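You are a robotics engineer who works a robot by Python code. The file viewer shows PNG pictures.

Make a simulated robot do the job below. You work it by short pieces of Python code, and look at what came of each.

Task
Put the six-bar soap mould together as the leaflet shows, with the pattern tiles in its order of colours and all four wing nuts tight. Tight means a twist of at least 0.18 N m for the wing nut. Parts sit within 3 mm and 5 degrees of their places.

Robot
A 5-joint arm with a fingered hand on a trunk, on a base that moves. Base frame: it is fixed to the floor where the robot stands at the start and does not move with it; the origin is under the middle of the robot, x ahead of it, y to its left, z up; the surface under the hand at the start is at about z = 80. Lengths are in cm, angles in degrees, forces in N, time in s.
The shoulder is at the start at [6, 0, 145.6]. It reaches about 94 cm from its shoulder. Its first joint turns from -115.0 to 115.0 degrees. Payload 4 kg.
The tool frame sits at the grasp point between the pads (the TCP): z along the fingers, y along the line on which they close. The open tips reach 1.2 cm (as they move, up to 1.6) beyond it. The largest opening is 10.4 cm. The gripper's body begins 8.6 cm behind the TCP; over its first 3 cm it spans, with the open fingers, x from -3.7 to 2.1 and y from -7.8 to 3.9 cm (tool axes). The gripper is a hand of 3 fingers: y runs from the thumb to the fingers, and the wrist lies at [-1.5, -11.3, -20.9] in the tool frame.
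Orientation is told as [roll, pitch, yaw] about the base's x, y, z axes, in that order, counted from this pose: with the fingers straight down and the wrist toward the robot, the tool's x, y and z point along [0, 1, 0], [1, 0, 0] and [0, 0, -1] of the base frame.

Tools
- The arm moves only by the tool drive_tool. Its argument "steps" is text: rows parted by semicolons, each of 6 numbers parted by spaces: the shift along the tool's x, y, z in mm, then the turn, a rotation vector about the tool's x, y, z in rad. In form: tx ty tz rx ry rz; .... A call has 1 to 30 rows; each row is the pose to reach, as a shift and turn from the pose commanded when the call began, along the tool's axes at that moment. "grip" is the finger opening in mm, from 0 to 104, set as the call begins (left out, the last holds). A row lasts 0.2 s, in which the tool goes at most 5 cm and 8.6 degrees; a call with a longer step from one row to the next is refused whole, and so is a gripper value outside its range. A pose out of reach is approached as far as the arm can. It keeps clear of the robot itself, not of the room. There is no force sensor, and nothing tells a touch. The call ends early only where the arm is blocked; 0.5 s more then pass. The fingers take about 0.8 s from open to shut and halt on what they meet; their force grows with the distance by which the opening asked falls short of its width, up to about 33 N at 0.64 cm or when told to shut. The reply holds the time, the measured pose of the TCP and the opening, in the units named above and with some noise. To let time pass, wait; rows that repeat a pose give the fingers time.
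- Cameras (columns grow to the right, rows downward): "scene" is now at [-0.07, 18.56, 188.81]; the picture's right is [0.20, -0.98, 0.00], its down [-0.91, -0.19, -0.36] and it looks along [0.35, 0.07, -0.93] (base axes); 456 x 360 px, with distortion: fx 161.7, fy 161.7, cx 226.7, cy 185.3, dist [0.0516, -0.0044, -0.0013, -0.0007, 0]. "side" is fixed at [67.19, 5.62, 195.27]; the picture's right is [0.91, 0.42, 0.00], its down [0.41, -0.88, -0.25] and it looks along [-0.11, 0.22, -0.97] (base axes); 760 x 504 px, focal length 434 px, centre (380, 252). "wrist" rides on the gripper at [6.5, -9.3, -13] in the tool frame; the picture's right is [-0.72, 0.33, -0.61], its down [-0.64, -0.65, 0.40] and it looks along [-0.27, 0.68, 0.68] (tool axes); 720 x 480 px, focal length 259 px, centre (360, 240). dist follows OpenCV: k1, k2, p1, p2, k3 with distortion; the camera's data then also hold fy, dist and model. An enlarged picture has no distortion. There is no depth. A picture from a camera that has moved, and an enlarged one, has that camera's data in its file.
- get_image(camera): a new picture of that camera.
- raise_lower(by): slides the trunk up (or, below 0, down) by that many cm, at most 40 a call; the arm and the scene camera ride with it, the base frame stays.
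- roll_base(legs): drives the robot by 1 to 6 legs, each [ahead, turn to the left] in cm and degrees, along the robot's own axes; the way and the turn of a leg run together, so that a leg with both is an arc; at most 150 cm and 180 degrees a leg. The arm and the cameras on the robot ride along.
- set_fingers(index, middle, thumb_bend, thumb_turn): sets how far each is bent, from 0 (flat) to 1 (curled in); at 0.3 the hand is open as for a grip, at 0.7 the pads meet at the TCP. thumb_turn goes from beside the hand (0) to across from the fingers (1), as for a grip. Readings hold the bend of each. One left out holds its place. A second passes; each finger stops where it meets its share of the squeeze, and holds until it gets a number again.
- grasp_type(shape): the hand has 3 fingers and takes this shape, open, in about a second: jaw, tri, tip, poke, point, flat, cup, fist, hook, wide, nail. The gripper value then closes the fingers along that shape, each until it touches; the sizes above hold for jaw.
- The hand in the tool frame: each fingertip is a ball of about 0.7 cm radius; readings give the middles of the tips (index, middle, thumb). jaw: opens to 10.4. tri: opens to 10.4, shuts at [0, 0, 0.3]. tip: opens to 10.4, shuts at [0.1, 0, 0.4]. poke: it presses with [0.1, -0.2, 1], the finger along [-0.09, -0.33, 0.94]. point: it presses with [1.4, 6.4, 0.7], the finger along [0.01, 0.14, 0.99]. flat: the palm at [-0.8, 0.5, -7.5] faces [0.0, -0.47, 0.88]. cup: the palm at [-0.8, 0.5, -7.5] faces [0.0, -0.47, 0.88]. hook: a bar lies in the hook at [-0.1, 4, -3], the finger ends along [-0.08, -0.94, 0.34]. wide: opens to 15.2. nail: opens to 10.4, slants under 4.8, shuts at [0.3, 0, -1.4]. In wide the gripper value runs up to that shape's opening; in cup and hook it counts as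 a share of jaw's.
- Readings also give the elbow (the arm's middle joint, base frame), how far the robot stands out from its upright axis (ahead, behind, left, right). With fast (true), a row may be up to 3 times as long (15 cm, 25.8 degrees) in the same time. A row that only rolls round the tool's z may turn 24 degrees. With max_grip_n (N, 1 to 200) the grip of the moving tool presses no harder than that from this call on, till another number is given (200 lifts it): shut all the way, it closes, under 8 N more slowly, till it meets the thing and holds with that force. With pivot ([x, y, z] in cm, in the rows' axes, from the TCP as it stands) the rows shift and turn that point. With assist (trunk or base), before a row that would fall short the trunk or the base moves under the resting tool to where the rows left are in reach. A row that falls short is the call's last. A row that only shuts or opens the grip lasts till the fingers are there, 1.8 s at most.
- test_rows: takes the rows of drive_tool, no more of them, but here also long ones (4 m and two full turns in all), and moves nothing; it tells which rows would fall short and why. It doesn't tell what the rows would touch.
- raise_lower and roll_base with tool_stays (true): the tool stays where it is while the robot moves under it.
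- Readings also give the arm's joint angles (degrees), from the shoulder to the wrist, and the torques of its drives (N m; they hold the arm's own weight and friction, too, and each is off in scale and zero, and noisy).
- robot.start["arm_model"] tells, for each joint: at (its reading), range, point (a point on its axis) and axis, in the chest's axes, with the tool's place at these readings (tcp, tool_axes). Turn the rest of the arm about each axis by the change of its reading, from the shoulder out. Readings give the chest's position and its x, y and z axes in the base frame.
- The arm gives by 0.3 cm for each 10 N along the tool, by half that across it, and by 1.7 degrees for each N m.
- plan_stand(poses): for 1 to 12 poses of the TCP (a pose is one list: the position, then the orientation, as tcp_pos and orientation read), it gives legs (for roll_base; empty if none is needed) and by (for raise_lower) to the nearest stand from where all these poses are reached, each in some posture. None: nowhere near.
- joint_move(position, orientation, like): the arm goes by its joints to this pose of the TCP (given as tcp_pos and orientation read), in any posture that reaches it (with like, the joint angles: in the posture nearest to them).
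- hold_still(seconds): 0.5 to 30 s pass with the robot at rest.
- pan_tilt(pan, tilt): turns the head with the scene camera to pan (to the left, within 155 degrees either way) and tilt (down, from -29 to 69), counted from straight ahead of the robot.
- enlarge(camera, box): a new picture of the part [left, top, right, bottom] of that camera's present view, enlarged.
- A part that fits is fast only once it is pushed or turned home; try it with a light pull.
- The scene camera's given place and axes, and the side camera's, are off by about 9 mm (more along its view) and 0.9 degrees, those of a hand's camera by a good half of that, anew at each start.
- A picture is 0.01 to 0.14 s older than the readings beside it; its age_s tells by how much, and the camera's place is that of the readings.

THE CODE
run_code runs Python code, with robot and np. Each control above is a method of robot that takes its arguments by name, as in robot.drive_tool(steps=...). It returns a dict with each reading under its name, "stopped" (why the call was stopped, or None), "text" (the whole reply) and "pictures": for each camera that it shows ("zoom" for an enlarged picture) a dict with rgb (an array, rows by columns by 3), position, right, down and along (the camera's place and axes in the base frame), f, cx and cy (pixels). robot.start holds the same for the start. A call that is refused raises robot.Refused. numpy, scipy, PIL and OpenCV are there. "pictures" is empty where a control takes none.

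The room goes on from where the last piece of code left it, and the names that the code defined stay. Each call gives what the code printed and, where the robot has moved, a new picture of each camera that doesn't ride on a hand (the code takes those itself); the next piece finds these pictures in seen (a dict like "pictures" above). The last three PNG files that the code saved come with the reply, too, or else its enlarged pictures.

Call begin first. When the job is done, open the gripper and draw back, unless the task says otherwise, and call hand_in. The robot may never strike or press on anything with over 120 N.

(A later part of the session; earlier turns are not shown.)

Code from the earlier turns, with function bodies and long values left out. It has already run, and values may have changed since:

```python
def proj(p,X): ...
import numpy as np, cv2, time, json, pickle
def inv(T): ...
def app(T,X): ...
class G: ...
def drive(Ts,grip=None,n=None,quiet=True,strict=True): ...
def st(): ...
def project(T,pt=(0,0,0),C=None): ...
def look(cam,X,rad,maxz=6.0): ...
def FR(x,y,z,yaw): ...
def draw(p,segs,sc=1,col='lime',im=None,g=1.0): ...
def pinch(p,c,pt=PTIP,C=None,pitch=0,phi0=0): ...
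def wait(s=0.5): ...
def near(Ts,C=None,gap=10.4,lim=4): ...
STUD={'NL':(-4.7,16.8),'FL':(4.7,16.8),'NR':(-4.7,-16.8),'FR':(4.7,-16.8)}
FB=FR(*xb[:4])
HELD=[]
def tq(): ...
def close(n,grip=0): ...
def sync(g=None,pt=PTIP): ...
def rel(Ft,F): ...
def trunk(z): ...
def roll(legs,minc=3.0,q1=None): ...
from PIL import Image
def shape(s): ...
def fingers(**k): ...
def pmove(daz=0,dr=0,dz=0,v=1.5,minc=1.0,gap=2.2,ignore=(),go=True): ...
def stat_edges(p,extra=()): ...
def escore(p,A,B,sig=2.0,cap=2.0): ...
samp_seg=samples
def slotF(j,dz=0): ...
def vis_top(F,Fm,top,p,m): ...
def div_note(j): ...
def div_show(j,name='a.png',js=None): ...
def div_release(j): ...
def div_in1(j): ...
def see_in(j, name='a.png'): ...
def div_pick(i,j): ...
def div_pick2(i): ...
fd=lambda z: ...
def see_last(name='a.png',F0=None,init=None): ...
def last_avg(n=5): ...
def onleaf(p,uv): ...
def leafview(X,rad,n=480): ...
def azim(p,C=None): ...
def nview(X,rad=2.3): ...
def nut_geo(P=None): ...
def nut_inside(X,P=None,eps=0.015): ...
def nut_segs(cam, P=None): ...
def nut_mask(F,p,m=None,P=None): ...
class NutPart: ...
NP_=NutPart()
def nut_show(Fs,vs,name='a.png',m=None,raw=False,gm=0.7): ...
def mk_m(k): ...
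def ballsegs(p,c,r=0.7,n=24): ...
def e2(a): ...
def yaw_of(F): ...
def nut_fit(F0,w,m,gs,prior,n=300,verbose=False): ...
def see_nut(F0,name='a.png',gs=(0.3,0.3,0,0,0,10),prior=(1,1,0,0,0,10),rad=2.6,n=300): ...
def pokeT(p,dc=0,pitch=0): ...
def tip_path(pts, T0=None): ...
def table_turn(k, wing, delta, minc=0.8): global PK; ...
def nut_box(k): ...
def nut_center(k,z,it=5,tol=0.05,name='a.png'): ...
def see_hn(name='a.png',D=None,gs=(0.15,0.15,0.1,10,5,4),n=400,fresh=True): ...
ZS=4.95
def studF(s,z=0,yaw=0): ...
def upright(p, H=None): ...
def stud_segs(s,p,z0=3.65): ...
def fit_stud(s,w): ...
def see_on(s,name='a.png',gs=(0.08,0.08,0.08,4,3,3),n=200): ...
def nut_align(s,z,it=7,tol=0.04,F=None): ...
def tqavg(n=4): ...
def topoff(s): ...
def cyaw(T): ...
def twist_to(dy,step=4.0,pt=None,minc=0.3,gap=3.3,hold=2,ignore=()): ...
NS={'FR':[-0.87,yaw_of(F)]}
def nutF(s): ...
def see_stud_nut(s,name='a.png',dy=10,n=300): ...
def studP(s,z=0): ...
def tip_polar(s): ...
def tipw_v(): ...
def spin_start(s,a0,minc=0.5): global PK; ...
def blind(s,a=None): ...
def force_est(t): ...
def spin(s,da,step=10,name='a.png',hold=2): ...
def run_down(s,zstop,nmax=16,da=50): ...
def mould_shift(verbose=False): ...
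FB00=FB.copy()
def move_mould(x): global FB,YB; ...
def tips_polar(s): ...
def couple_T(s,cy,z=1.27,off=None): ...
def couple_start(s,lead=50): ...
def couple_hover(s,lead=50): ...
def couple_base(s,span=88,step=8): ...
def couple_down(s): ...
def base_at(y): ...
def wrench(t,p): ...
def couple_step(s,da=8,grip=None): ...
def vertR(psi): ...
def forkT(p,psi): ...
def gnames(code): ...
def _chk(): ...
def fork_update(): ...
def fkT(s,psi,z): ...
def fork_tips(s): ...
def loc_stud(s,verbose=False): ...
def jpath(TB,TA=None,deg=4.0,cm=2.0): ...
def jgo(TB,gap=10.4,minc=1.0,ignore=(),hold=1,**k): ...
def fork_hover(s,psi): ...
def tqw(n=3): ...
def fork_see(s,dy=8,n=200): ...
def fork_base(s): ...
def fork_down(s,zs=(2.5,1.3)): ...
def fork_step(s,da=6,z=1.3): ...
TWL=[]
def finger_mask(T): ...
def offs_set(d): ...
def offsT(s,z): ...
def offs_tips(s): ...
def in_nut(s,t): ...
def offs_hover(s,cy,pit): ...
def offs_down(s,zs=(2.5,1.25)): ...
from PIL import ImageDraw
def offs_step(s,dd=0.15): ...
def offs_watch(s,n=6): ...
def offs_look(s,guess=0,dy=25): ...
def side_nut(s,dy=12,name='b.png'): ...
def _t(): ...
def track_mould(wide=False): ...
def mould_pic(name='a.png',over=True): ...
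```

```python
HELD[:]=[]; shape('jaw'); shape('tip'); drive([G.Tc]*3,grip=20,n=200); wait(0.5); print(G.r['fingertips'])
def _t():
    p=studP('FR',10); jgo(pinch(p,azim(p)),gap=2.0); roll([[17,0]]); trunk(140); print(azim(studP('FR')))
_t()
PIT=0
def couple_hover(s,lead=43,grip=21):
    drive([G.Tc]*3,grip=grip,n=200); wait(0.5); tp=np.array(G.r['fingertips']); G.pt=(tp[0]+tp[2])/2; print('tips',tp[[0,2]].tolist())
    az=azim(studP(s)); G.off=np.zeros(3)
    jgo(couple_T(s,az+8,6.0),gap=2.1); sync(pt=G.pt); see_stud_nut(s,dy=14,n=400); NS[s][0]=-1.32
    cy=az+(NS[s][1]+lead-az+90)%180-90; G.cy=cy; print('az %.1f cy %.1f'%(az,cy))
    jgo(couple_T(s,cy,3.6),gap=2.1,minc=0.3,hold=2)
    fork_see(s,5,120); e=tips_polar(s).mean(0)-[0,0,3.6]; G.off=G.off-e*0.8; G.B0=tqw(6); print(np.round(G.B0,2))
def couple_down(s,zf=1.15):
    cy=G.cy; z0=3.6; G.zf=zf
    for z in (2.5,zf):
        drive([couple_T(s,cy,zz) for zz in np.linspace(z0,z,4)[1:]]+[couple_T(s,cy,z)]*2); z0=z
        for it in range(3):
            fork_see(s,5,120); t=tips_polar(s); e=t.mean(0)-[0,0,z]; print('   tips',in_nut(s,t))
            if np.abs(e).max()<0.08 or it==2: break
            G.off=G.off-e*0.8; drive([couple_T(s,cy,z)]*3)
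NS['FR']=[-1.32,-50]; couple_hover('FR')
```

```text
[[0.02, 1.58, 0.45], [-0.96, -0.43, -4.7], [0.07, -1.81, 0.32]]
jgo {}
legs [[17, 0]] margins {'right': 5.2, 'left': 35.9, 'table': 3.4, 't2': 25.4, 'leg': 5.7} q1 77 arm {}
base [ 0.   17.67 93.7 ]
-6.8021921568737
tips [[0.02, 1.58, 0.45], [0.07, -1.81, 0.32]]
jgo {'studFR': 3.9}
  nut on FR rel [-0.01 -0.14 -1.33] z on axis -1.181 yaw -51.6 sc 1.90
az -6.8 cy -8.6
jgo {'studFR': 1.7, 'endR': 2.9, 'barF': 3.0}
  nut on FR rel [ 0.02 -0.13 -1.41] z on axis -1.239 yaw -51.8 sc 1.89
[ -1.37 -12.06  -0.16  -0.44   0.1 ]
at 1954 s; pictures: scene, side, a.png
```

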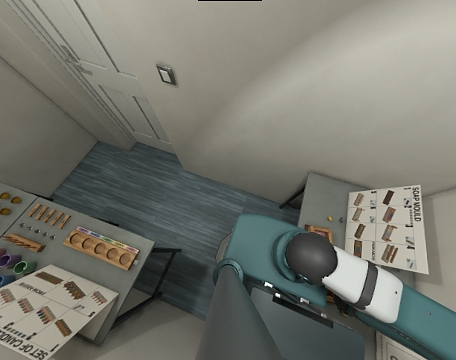

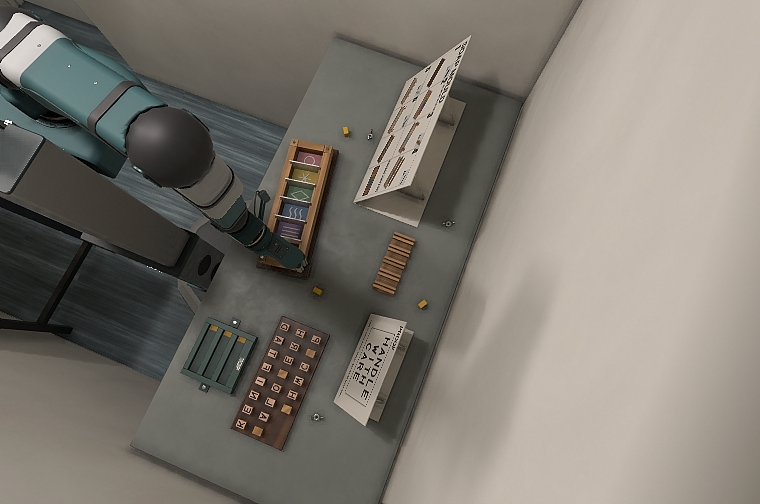

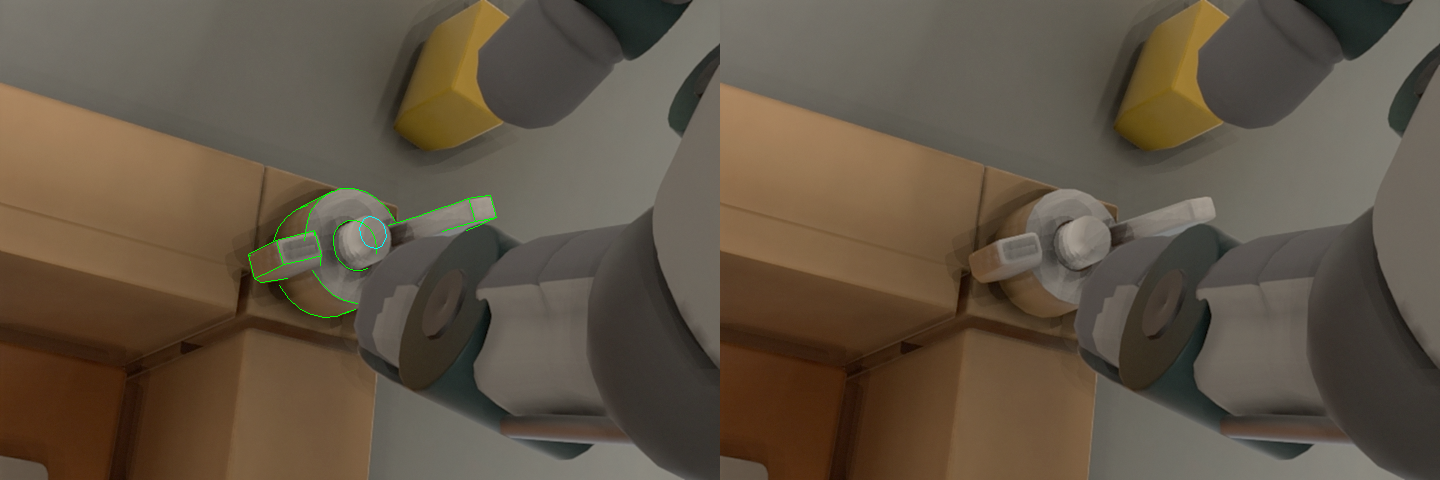

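```python
NO={k:np.zeros(3) for k in STUD}
def studP(s,z=0): return app(studF(s,ZS+z),NO[s])
def nutF(s): return FR(*studP(s,NS[s][0]),NS[s][1])
def fork_see(s,dy=8,n=200,upd_=0.6):
    z=NS[s][0]; F=see_stud_nut(s,dy=dy,n=n); G.zv=NS[s][0]; NS[s][0]=z
    if G.score>1.7:
        los=F[:3,3]-G.w['position']; los/=los[2]; p=F[:3,3]+los*(studP(s,z)[2]-F[2,3]); o=app(inv(studF(s,ZS+z)),p); o[2]=0; NO[s]=NO[s]*(1-upd_)+upd_*o
    return F
def tw_read(s,n=3):
    R=[tq()]; Ft=[G.r['fingertips']]
    for k in range(n-1): wait(0.5); R.append(tq()); Ft.append(G.r['fingertips'])
    t=np.mean(R,0)-G.B0; x=wrench(t,studP(s,-0.1)); G.jit=np.ptp(np.array(Ft)[:,[0,2],1],axis=0); return t,x
def couple_report(s,guess=0,dy=10):
    t,x=tw_read(s); NS[s][1]-=guess; fork_see(s,dy,250,0.3); ft=np.array(G.r['fingertips']); G.tn=np.array(in_nut(s,tips_polar(s))); G.tw=-x[3]; G.force=x[:3]
    print('  cy %.0f nut %.1f | twist %.3f force %s roll %.2f | tips in nut %s | x %.2f %.2f jit %s'%(G.cy,NS[s][1],-x[3],np.round(x[:3],1),t[4],G.tn.tolist(),ft[0,0],ft[2,0],np.round(G.jit,2))); TWL.append((s,G.cy,NS[s][1],-x[3],t[4],ft[2,0])); return -x[3]
fork_see('FR',5,120,1.0); print(NO['FR']); couple_down('FR')
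drive([couple_T('FR',G.cy-d,G.zf) for d in (3,6,8,8)]); G.cy-=8; couple_report('FR')
close(14); couple_report('FR',2)
```

```text
nut on FR rel [ 0.03 -0.13 -1.41] z on axis -1.236 yaw -51.8 sc 1.89
[-0.01 -0.08  0.  ]
  nut on FR rel [ 0.01 -0.12 -1.4 ] z on axis -1.245 yaw -51.7 sc 1.92
   tips [[1.18, 1.23, 2.59], [-1.32, -1.06, 2.71]]
  nut on FR rel [ 0.02 -0.13 -1.41] z on axis -1.248 yaw -51.8 sc 1.93
   tips [[1.29, 1.21, 2.48], [-1.21, -1.08, 2.6]]
  nut on FR rel [-0.02 -0.08 -1.29] z on axis -1.227 yaw -51.7 sc 1.87
   tips [[1.27, 1.11, 1.17], [-1.24, -1.17, 1.28]]
  nut on FR rel [ 0.02 -0.12 -1.39] z on axis -1.238 yaw -51.8 sc 1.82
  cy -17 nut -51.8 | twist -0.034 force [ 0.   0.2 -0. ] roll -0.02 | tips in nut [[1.38, 0.92, 1.04], [-1.4, -1.01, 1.16]] | x 0.02 0.07 jit [0. 0.]
  nut on FR rel [ 0.01 -0.1  -1.36] z on axis -1.241 yaw -51.8 sc 1.95
  cy -17 nut -51.8 | twist -0.021 force [-0.6  0.1 -2.1] roll -0.06 | tips in nut [[0.47, 0.59, 1.41], [-0.31, -0.41, 1.5]] | x 0.28 -0.07 jit [0. 0.]
at 1962 s; pictures: scene, side, a.png
```

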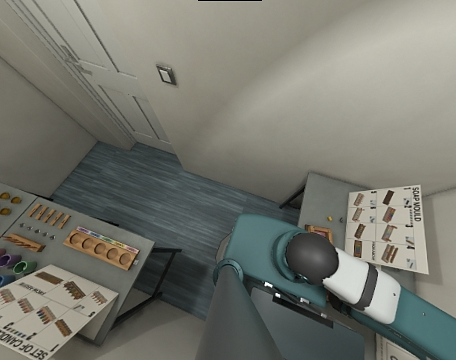

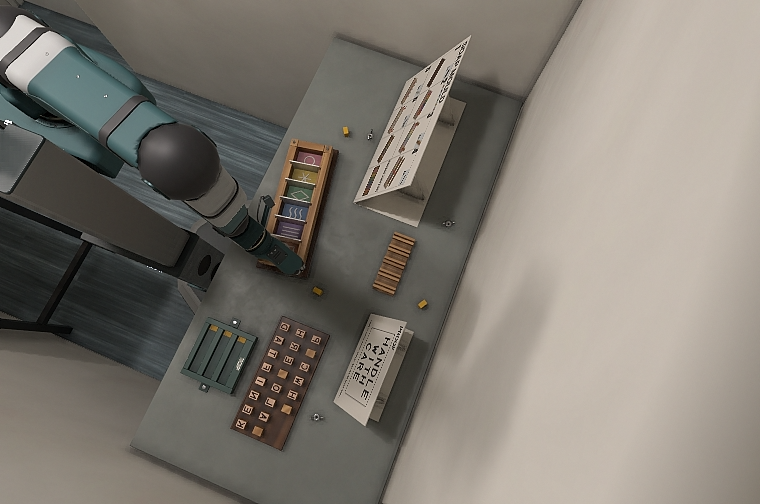

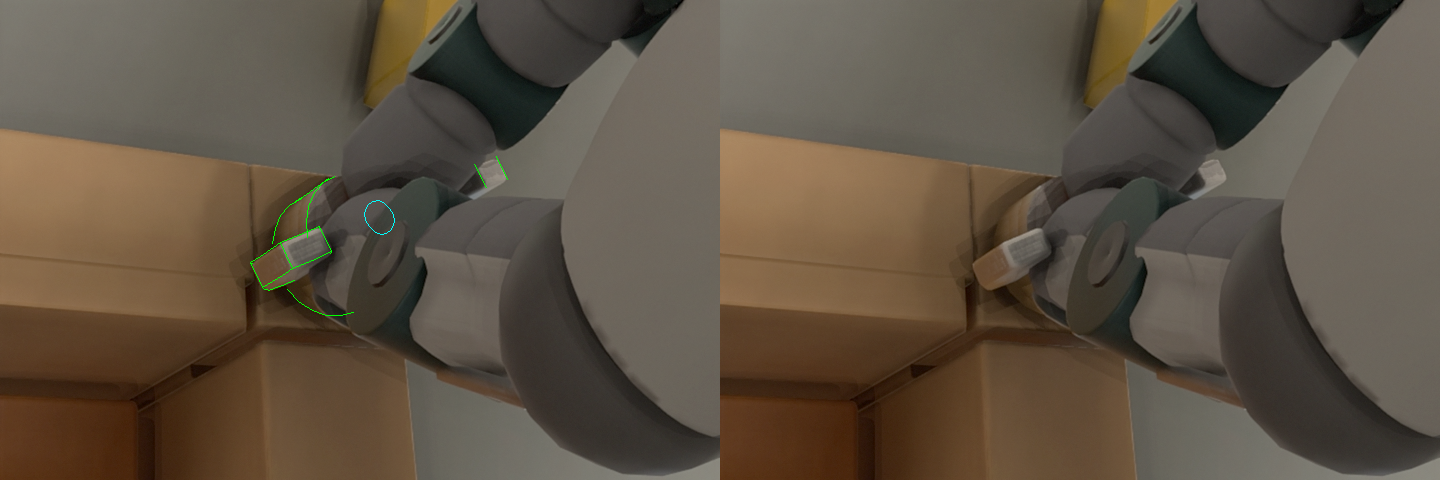

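```python
def _t():
    s='FR'; drive([G.Tc],grip=22,n=200); wait(0.5); drive([couple_T(s,G.cy+d,G.zf) for d in (4,8)]); G.cy+=8
    drive([couple_T(s,G.cy,z) for z in (1.5,2.2,3,4,5.5,7,8.5,10,11,11)]); track_mould()
    p=studP(s,10); jgo(pinch(p,azim(p)),gap=2.2)
    shape('jaw'); wait(0.5); fingers(index=0.95); fingers(thumb_turn=0.86,thumb_bend=0.6,middle=0.58); wait(1.5); print(G.r['fingertips'])
    roll([[-17,0]]); trunk(140); print(azim(studP(s)))
_t()
```

```text
mould vs start [[0.26, -0.98, -0.0], [0.0, 0.0, -0.23]]
jgo {}
[[0.46, -1.47, -4.69], [-1.12, 2.42, 0.37], [1.91, -2.29, 0.3]]
legs [[-17, 0]] margins {'right': 5.0, 'left': 36.1, 'table': 3.0, 't2': 25.7, 'leg': 5.5} q1 103 arm {}
base [ 1.1   0.39 93.8 ]
18.164146478776118
at 1975 s; pictures: scene, side, 4437_zoom.png, 4438_zoom.png, 4439_zoom.png
```

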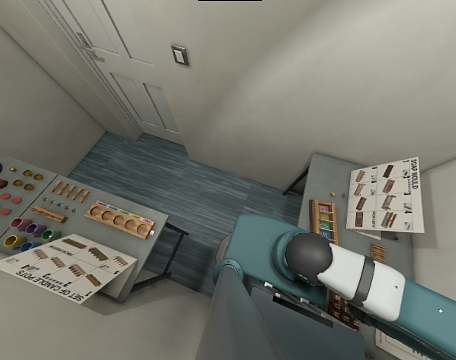

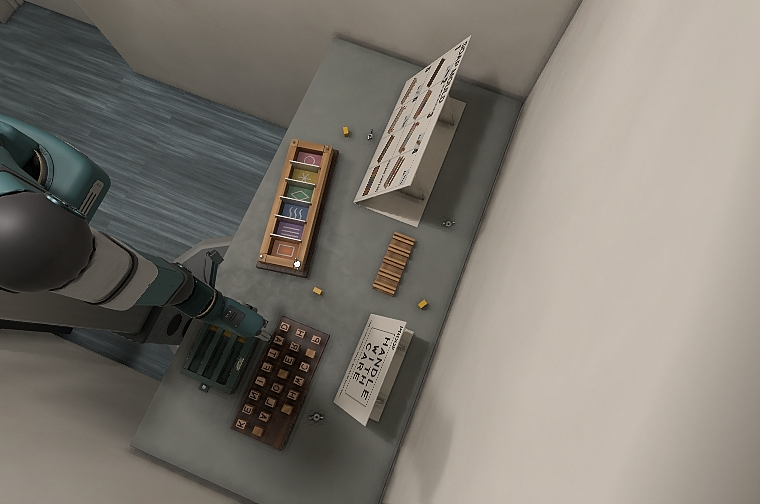

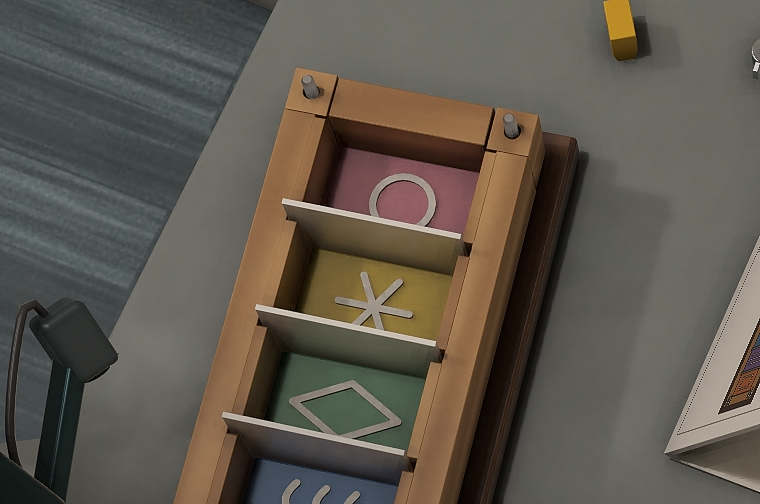

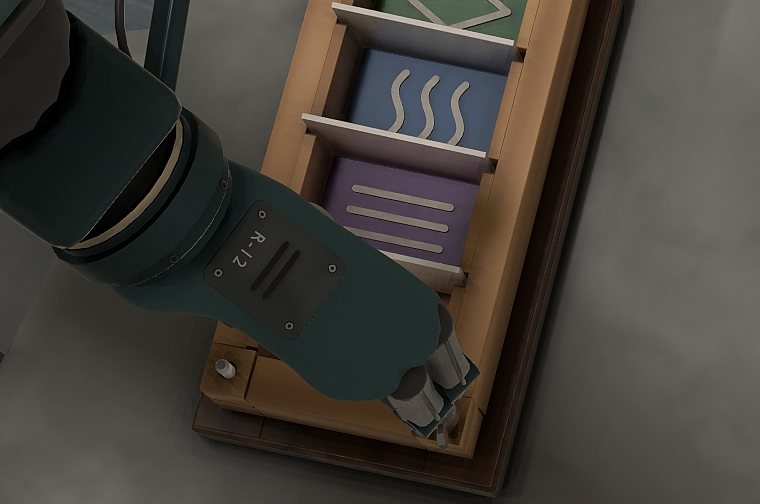

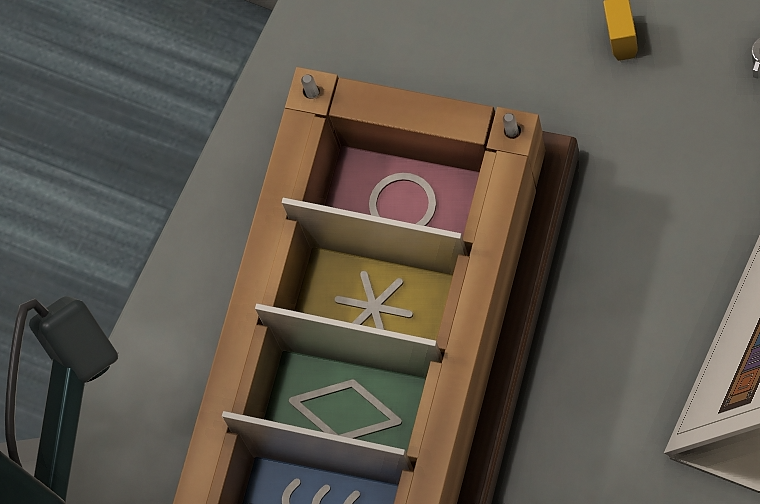

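```python
YC=0.3
def offs_plan(s,beta=4,dh=0.12,C=None):
    p=studP(s,-0.1); az=azim(p,C); cy=az+(NS[s][1]+90+beta-az+90)%180-90; best=None
    for pit in np.arange(-10,36,1.0):
        try: T=pinch(p,cy,C=C,pitch=pit)
        except Exception: continue
        e=abs(T[2,:3]@np.array([3.0,-1.3,-0.25])-dh)
        if best is None or e<best[0]: best=(e,pit,np.degrees(np.arcsin(T[2,0])))
    print('az %.1f cy %.1f pitch %.0f lean %.1f err %.2f'%(az,cy,best[1],best[2],best[0])); return cy,best[1]
def offs_hover(s,beta=4):
    cy,pit=offs_plan(s,beta); G.shape='offs'; offs_set(1.4); wait(0.5); ft=np.array(G.r['fingertips']); G.pt=np.array([(ft[1,0]+ft[2,0])/2,YC,0.25]); print(ft.tolist())
    G.cy=cy; G.pit=pit; G.off=np.zeros(3); HELD[:]=[(ft[2],0.72),(ft[2]+[-0.3,-1.2,-1.9],1.0)]
    jgo(offsT(s,7),gap=2.2); sync(pt=G.pt); print(near([offsT(s,1.2)],gap=2.2,lim=3)); drive([offsT(s,z) for z in (6.5,5.5,4.5,3.8,3.5,3.5,3.5)])
    fork_see(s,8,200,0.3); t=offs_tips(s); print('   tips in nut',in_nut(s,t)); G.off=G.off-(app(G.Tv,G.pt)-studP(s,NS[s][0]+3.5))*0.9
def offs_down(s,zs=(2.4,1.15)):
    z0=3.5
    for z in zs:
        drive([offsT(s,zz) for zz in np.linspace(z0,z,4)[1:]]+[offsT(s,z)]*2); z0=z
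        for it in range(4):
            loc_stud(s); e=app(G.Tv,G.pt)-studP(s,NS[s][0]+z); print('   tips in nut',in_nut(s,offs_tips(s)),np.round(e,2))
            if np.abs(e).max()<0.08 or it==3: break
            G.off=G.off-e*0.8; drive([offsT(s,z)]*3)
    G.zf=z; G.B0=tqw(5)
def offs_close(s,n,d=0.0):
    drive([G.Tc],n=n); offs_set(d); offs_watch(s,5)
offs_hover('FR'); offs_down('FR')
offs_close('FR',12,0.05); offs_look('FR',6,12)
```

```text
az 18.2 cy 42.2 pitch 17 lean -9.2 err 0.01
[[0.4, -1.22, -4.93], [-1.05, 1.72, 0.38], [1.84, -1.08, 0.32]]
jgo {}
{'studFR': 0.2, 'endR': -0.1, 'barF': -0.1}
  nut on FR rel [ 0.01 -0.11 -1.35] z on axis -1.247 yaw -52.3 sc 1.86
   tips in nut [[-1.48, -1.4, 3.77], [1.3, 1.48, 3.4]]
   tips in nut [[-1.33, -1.46, 2.44], [1.45, 1.42, 2.07]] [ 0.02 -0.04 -0.04]
   tips in nut [[-1.19, -1.47, 1.09], [1.6, 1.41, 0.72]] [ 0.1  -0.16 -0.14]
   tips in nut [[-1.45, -1.52, 1.24], [1.33, 1.37, 0.87]] [-0.1   0.03  0.  ]
   tips in nut [[-1.33, -1.45, 1.23], [1.45, 1.43, 0.86]] [ 0.02 -0.03 -0.01]
   t 1988.6 mid [-1.0, 1.06, 0.45] thumb [1.76, -0.2, -0.06] twist 0.15 force [0.9 3.6 0.3] roll 0.26
   t 1989.1 mid [-1.2, 1.01, 0.51] thumb [1.76, -0.2, -0.06] twist 0.16 force [0.9 3.1 0.8] roll 0.25
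   t 1989.6 mid [-1.2, 1.01, 0.51] thumb [1.76, -0.2, -0.06] twist 0.14 force [ 0.8  3.7 -0. ] roll 0.26
   t 1990.1 mid [-1.2, 1.01, 0.51] thumb [1.76, -0.2, -0.06] twist 0.24 force [0.9 2.4 0.2] roll 0.30
   t 1990.7 mid [-1.2, 1.01, 0.51] thumb [1.76, -0.2, -0.06] twist 0.21 force [0.7 3.  0.4] roll 0.30
  nut -55.3 (4.11) [[-1.38, -0.7, 1.3], [1.53, 0.7, 0.91]]
at 1991 s; pictures: scene, side, a.png, b.png
```

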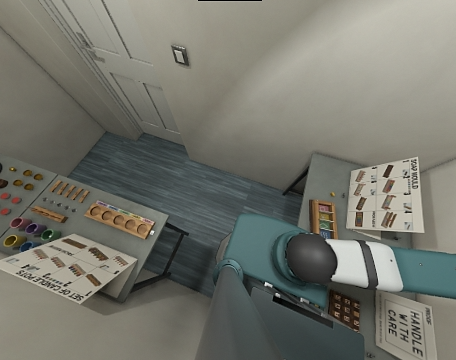

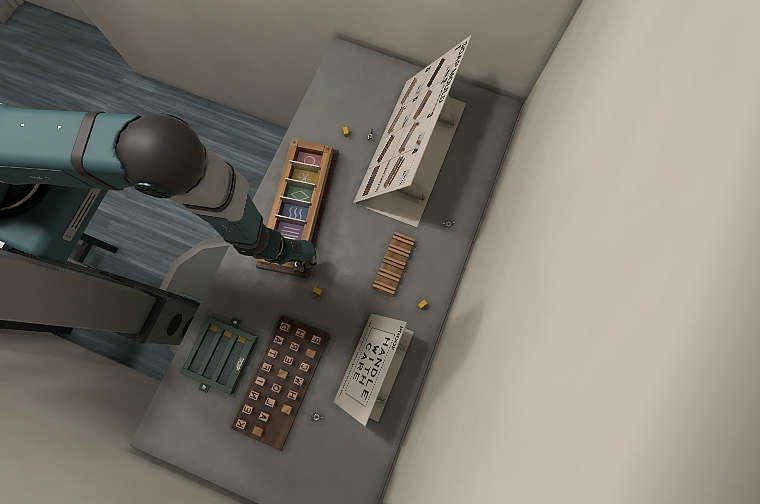

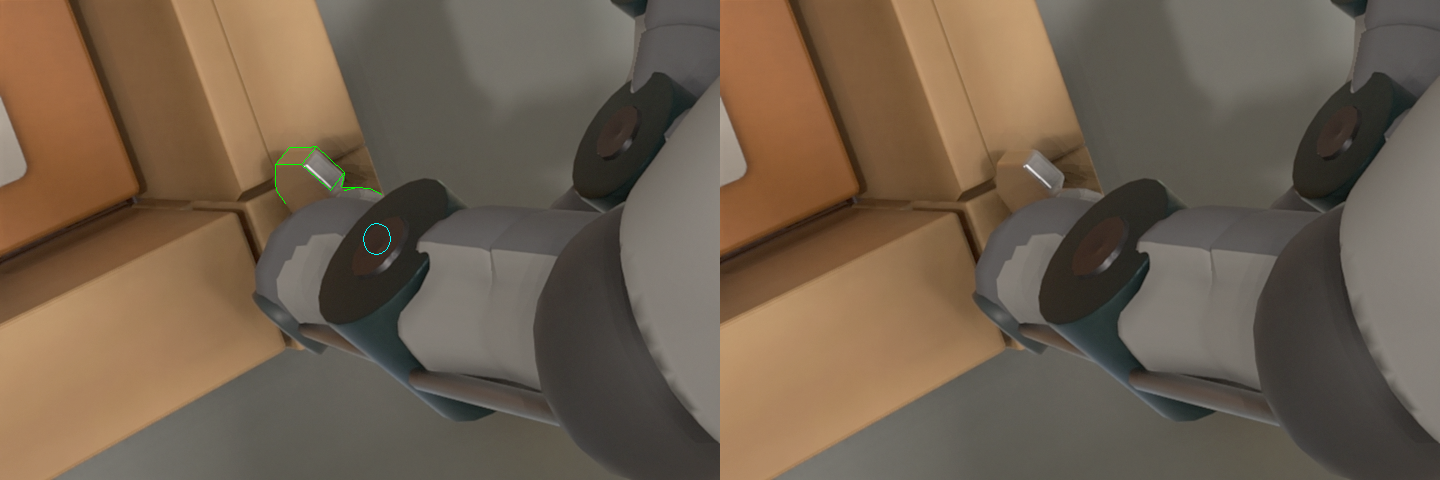

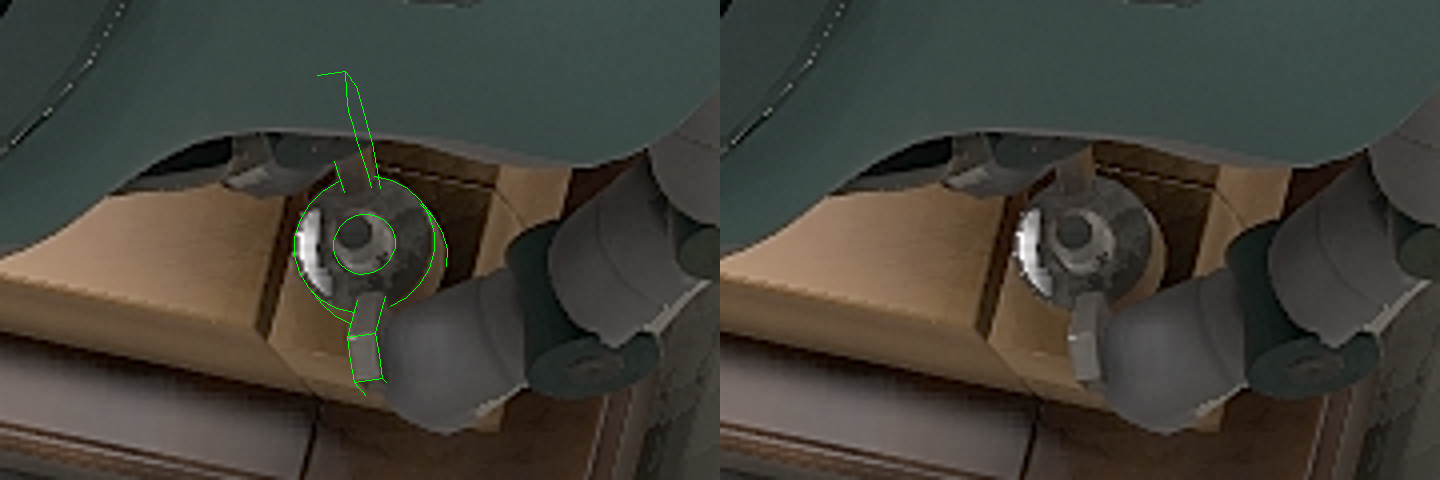

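```python
def offs_state(s,n=4,dy=8,guess=2):
    X_=[]; Ft=[]
    for k in range(n):
        wait(0.5); t=np.array(tq())-G.B0; X_.append(wrench(t,studP(s,-0.05))); Ft.append(G.r['fingertips'])
    x=np.mean(X_,0); G.jit=np.ptp(np.array(Ft)[:,1:,1],axis=0); ft=np.array(Ft[-1]); loc_stud(s); NS[s][1]-=guess; NS[s][1],sc=side_nut(s,dy); G.tn=np.array(in_nut(s,offs_tips(s))); G.tw=-x[3]; G.force=x[:3]
    print('  twist %.3f force %s | nut %.1f (%.1f) | tips %s | mid %s thumb %s jit %s'%(-x[3],np.round(x[:3],1),NS[s][1],sc,G.tn.tolist(),ft[1].tolist(),ft[2].tolist(),np.round(G.jit,2))); TWL.append((s,NS[s][1],-x[3]))
for n_ in (14,16):
    drive([G.Tc],n=n_); offs_state('FR')
```

```text
twist 0.031 force [-0.7 -3.8  1.1] | nut -55.3 (3.4) | tips [[-2.25, 0.84, 1.48], [1.35, 0.69, 1.15]] | mid [-1.06, 0.7, 0.41] thumb [2.38, 1.03, -0.65] jit [0.1  0.34]
  twist 0.003 force [-0.8 -4.9  0.3] | nut -55.3 (3.0) | tips [[-2.26, 0.99, 1.47], [1.39, 0.73, 1.15]] | mid [-1.06, 0.7, 0.41] thumb [2.41, 1.14, -0.69] jit [0.   0.07]
at 1995 s; pictures: scene, side, b.png
```

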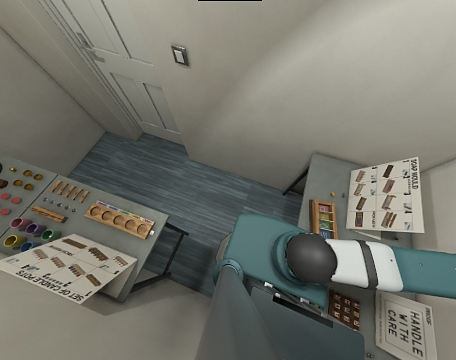

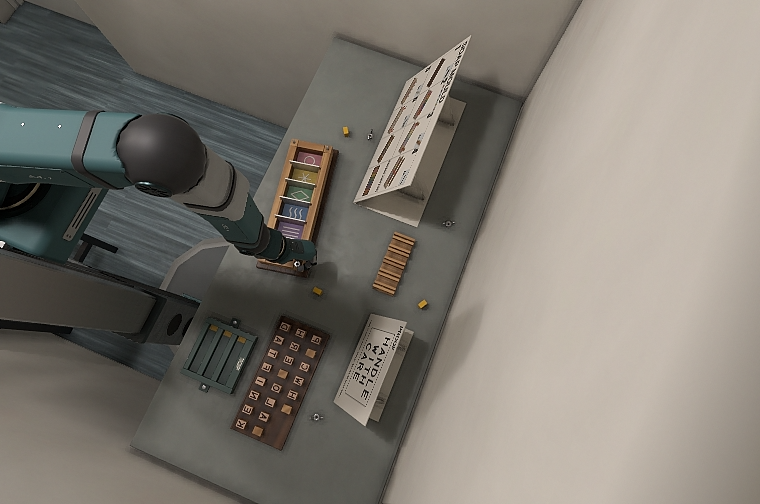

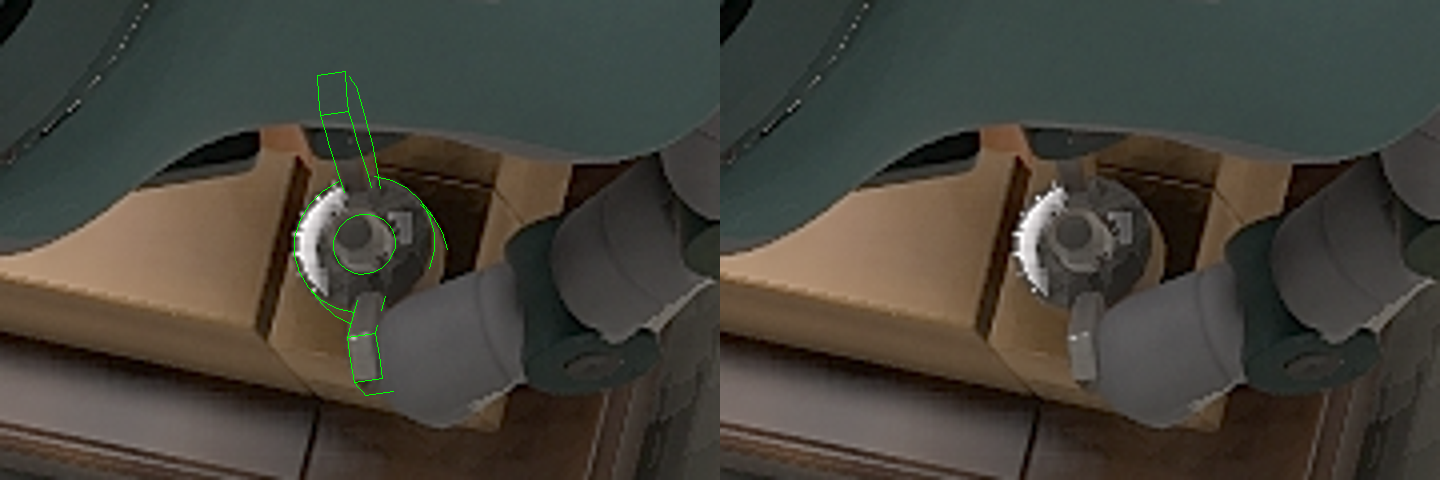

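```python
def offs_lift(s,open_=True):
    if open_: fingers(middle=0.6)
    drive([offsT(s,z) for z in (1.5,2.2,3,4,5.5,7,7)],n=200)
offs_lift('FR'); track_mould()
YC=0.2
fingers(thumb_turn=0.91,thumb_bend=0.6,middle=0.58); wait(1.0); print(G.r['fingertips'])
def offs_plan(s,beta=-18,dh=0.05,C=None):
    p=studP(s,-0.1); az=azim(p,C); cy=az+(NS[s][1]+90+beta-az+90)%180-90; best=None
    for pit in np.arange(-10,36,1.0):
        try: T=pinch(p,cy,C=C,pitch=pit)
        except Exception: continue
        e=abs(T[2,:3]@np.array([2.3,-2.1,-0.15])-dh)
        if best is None or e<best[0]: best=(e,pit,np.degrees(np.arcsin(T[2,0])))
    print('az %.1f cy %.1f pitch %.0f lean %.1f err %.2f'%(az,cy,best[1],best[2],best[0])); return cy,best[1]
def offs_hover(s,beta=-18):
    G.shape='offs'; offs_set(1.8); wait(0.5); ft=np.array(G.r['fingertips']); G.pt=np.array([(ft[1,0]+ft[2,0])/2,YC,0.3]); print(ft.tolist())
    G.cy,G.pit=offs_plan(s,beta); G.off=np.zeros(3); HELD[:]=[(ft[2],0.72),(ft[2]+[-0.3,-1.2,-1.9],1.0)]
    jgo(offsT(s,7),gap=2.2); sync(pt=G.pt); fork_see(s,10,300,0.5); G.cy,G.pit=offs_plan(s,beta)
    print(near([offsT(s,1.2)],gap=2.2,lim=3)); jgo(offsT(s,3.5),gap=2.2,minc=0.3,hold=2)
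    loc_stud(s); t=offs_tips(s); print('   tips in nut',in_nut(s,t)); G.off=G.off-(app(G.Tv,G.pt)-studP(s,NS[s][0]+3.5))*0.9
offs_hover('FR'); offs_down('FR',(2.4,1.12))
```

```text
mould vs start [[0.26, -0.98, -0.0], [0.0, 0.0, -0.23]]
[[0.39, -1.14, -4.93], [-1.11, 2.36, 0.41], [1.18, -2.36, 0.42]]
[[0.39, -1.14, -4.93], [-1.07, 1.96, 0.41], [1.19, -1.59, 0.43]]
az 18.2 cy 16.7 pitch -2 lean -0.5 err 0.01
jgo {'studFR': 3.9}
  nut on FR rel [ 0.06 -0.13 -1.41] z on axis -1.230 yaw -54.0 sc 1.84
az 18.2 cy 18.0 pitch -1 lean -1.4 err 0.01
{'studFR': 0.6, 'tiles': 2.9, 'endR': 0.3, 'barF': 0.5}
jgo {'studFR': 1.5, 'endR': 2.6, 'barF': 2.7}
   tips in nut [[-1.65, -1.39, 3.34], [1.59, 1.3, 3.51]]
   tips in nut [[-1.62, -1.29, 2.28], [1.61, 1.4, 2.46]] [0.05 0.04 0.09]
   tips in nut [[-1.66, -1.41, 2.17], [1.58, 1.28, 2.35]] [-0.07  0.   -0.02]
   tips in nut [[-1.65, -1.36, 0.92], [1.58, 1.33, 1.1]] [-0.03  0.03  0.01]
at 2010 s; pictures: scene, side, a.png
```

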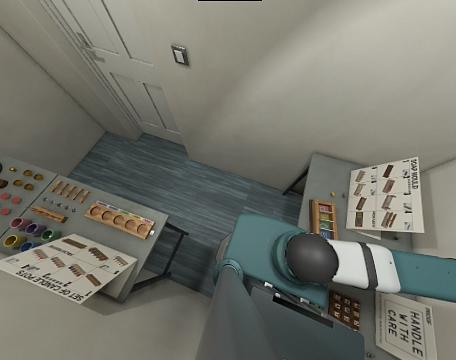

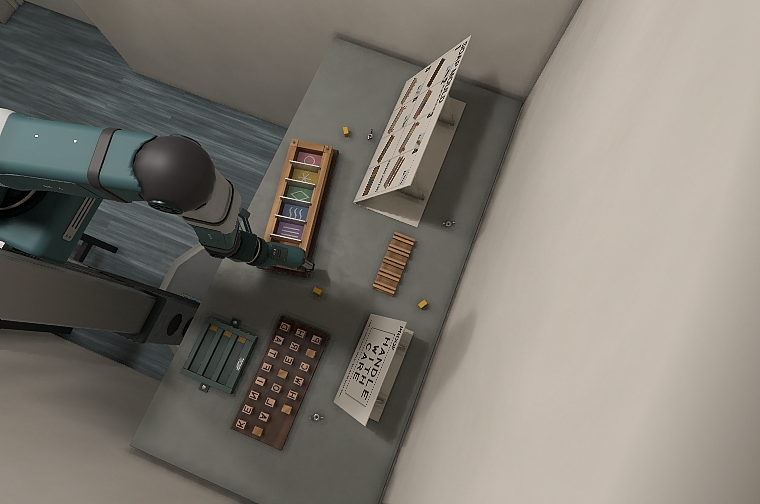

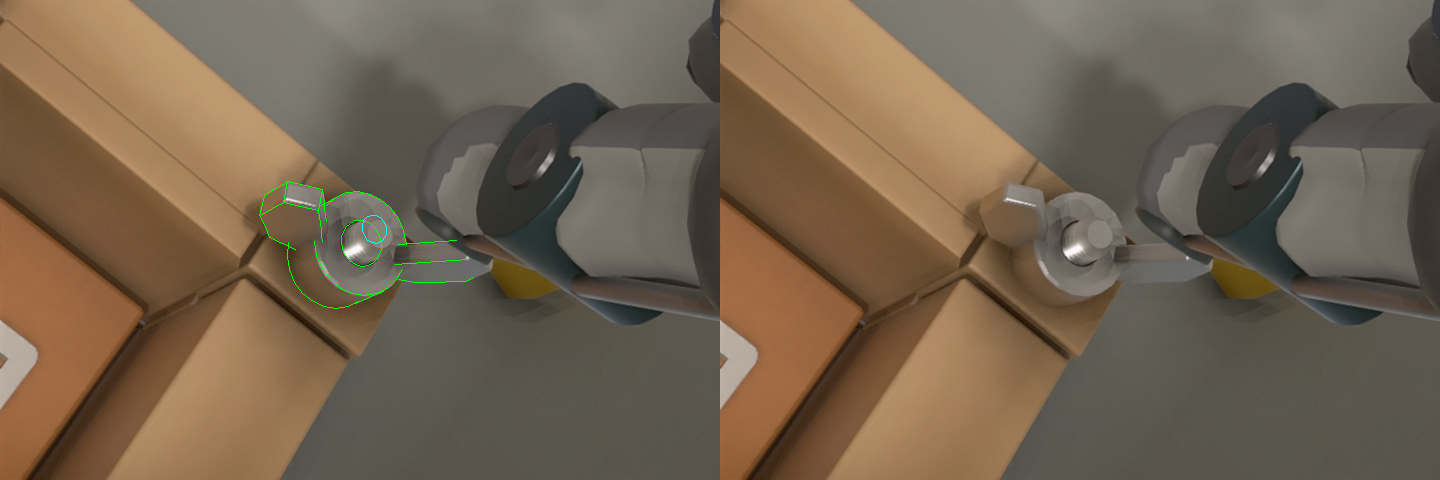

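```python
def offs_state(s,n=4,dy=8,guess=2):
    X_=[]; Ft=[]
    for k in range(n):
        wait(0.5); t=np.array(tq())-G.B0; X_.append(wrench(t,studP(s,-0.05))); Ft.append(G.r['fingertips'])
    x=np.mean(X_,0); G.jit=np.ptp(np.array(Ft)[:,1:,1],axis=0); ft=np.array(Ft[-1]); NS[s][1]-=guess
    try: fork_see(s,dy,300,0); sc=G.score
    except ValueError: sc=0
    G.tn=np.array(in_nut(s,offs_tips(s))); G.tw=-x[3]; G.force=x[:3]
    print('  twist %.3f force %s | nut %.1f (%.1f) | tips %s | mid %s thumb %s jit %s'%(-x[3],np.round(x[:3],1),NS[s][1],sc,G.tn.tolist(),ft[1].tolist(),ft[2].tolist(),np.round(G.jit,2))); TWL.append((s,NS[s][1],-x[3]))
drive([G.Tc],n=17); offs_set(0.45); offs_watch('FR',3); offs_state('FR',4,12,6); track_mould()
```

```text
t 2010.9 mid [-1.17, 1.3, 0.72] thumb [1.16, -0.39, 0.09] twist 0.19 force [ 2.2  2.  -0.1] roll 0.22
   t 2011.5 mid [-1.05, 1.33, 0.68] thumb [1.16, -0.39, 0.09] twist 0.37 force [ 3.4  1.2 -2.3] roll 0.32
   t 2012.0 mid [-1.05, 1.33, 0.68] thumb [1.16, -0.39, 0.09] twist 0.19 force [ 2.3  2.  -0.7] roll 0.22
  nut on FR rel [-0.   -0.09 -1.31] z on axis -1.260 yaw -61.0 sc 1.63
  twist 0.230 force [ 2.2  1.8 -0.8] | nut -61.0 (1.6) | tips [[-1.24, -0.62, 1.31], [1.27, 0.67, 0.84]] | mid [-1.05, 1.33, 0.68] thumb [1.16, -0.39, 0.09] jit [0. 0.]
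  mould vs start [[0.26, -0.98, -0.0], [0.0, 0.0, -0.23]]
at 2014 s; pictures: scene, side, a.png
```

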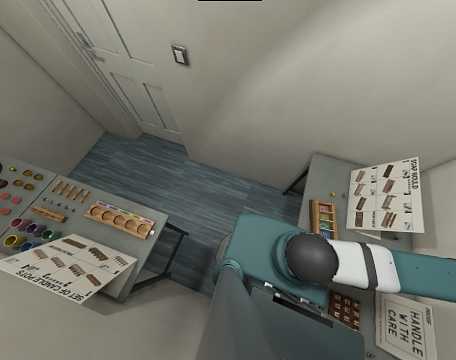

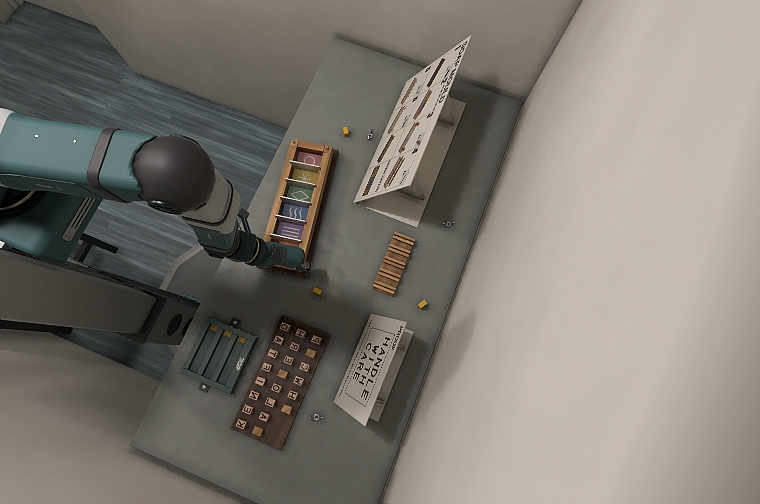

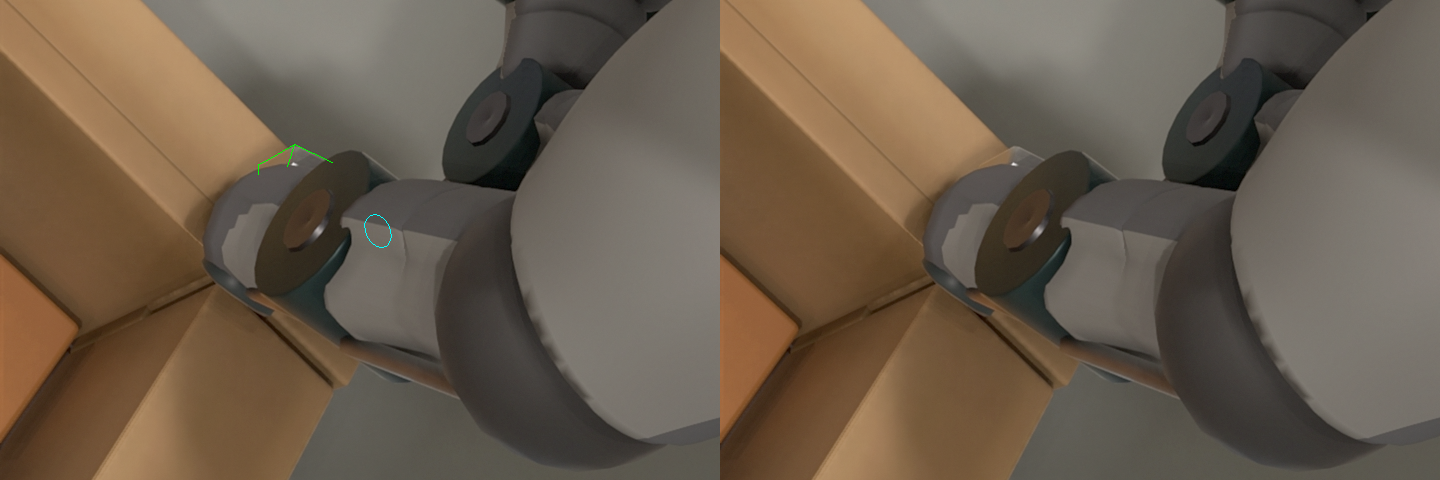

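```python
drive([G.Tc],n=20); offs_set(0.2); offs_watch('FR',3); offs_state('FR',6,12,4); track_mould()
```

```text
t 2015.5 mid [-1.24, 1.06, 0.47] thumb [1.51, -0.45, 0.07] twist 0.24 force [ 1.5  4.2 -0.3] roll 0.34
   t 2016.0 mid [-1.24, 1.06, 0.47] thumb [1.51, -0.45, 0.07] twist 0.25 force [1.1 3.7 0.7] roll 0.34
   t 2016.5 mid [-1.24, 1.06, 0.47] thumb [1.51, -0.45, 0.07] twist 0.13 force [0.8 3.2 1.2] roll 0.23
  nut on FR rel [ 0.04 -0.04 -1.2 ] z on axis -1.142 yaw -62.2 sc 1.77
  twist 0.193 force [1.2 3.7 0.1] | nut -62.2 (1.8) | tips [[-1.63, -0.58, 1.26], [1.34, 0.47, 0.98]] | mid [-1.24, 1.06, 0.47] thumb [1.51, -0.45, 0.07] jit [0. 0.]
  mould vs start [[0.26, -0.98, -0.0], [0.0, 0.0, -0.23]]
at 2020 s; pictures: scene, side, a.png
```

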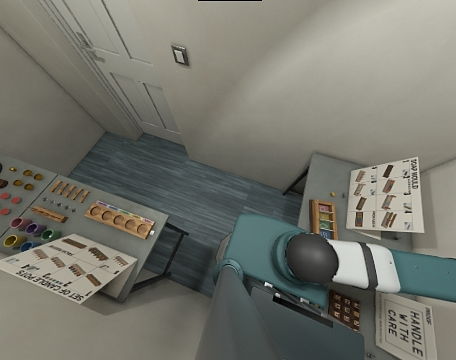

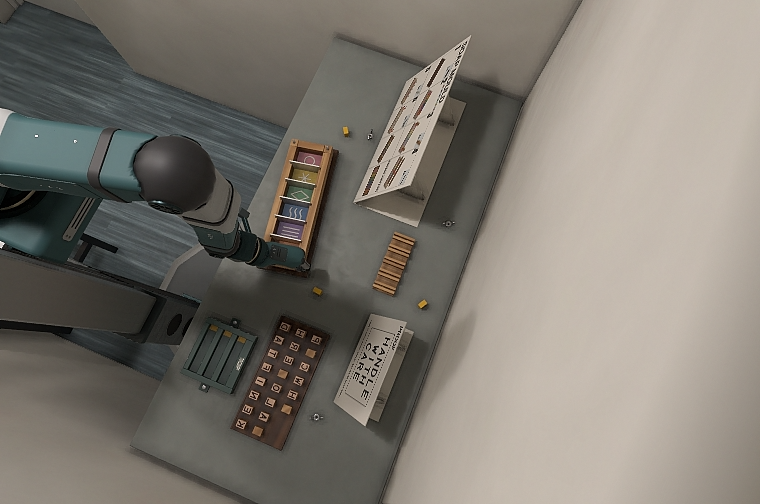

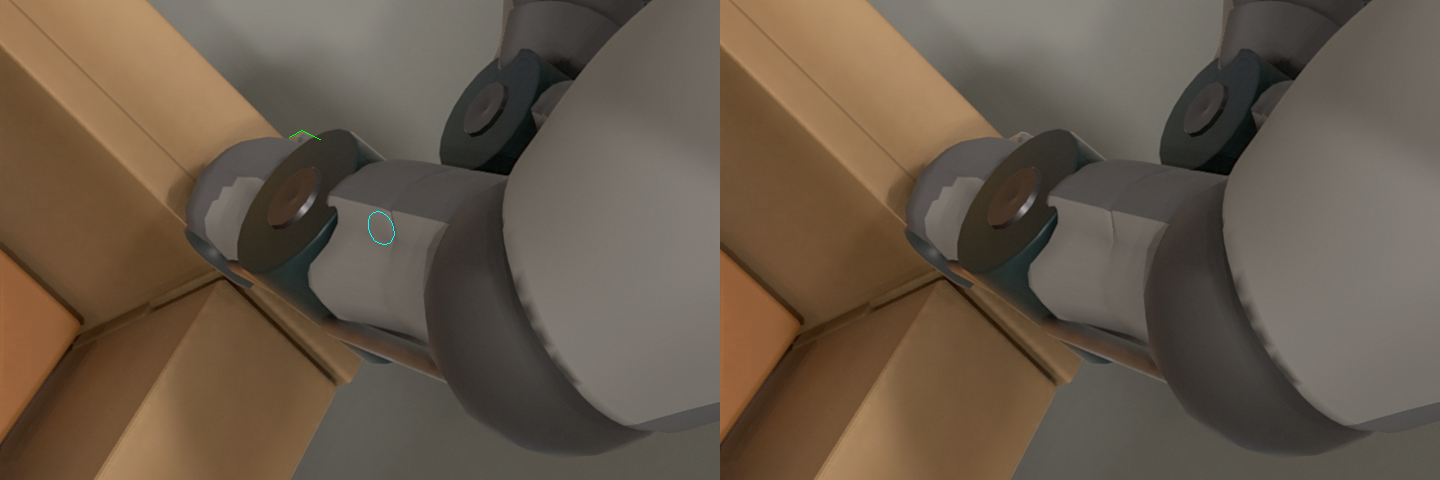

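```python
offs_set(1.7); offs_lift('FR',False); fork_see('FR',12,400,0.5); print(G.r['fingertips'])
```

```text
nut on FR rel [ 0.06 -0.14 -1.44] z on axis -1.247 yaw -67.1 sc 1.87
[[0.41, -1.21, -4.91], [-1.06, 2.0, 0.39], [1.22, -1.52, 0.36]]
at 2022 s; pictures: scene, side, a.png
```

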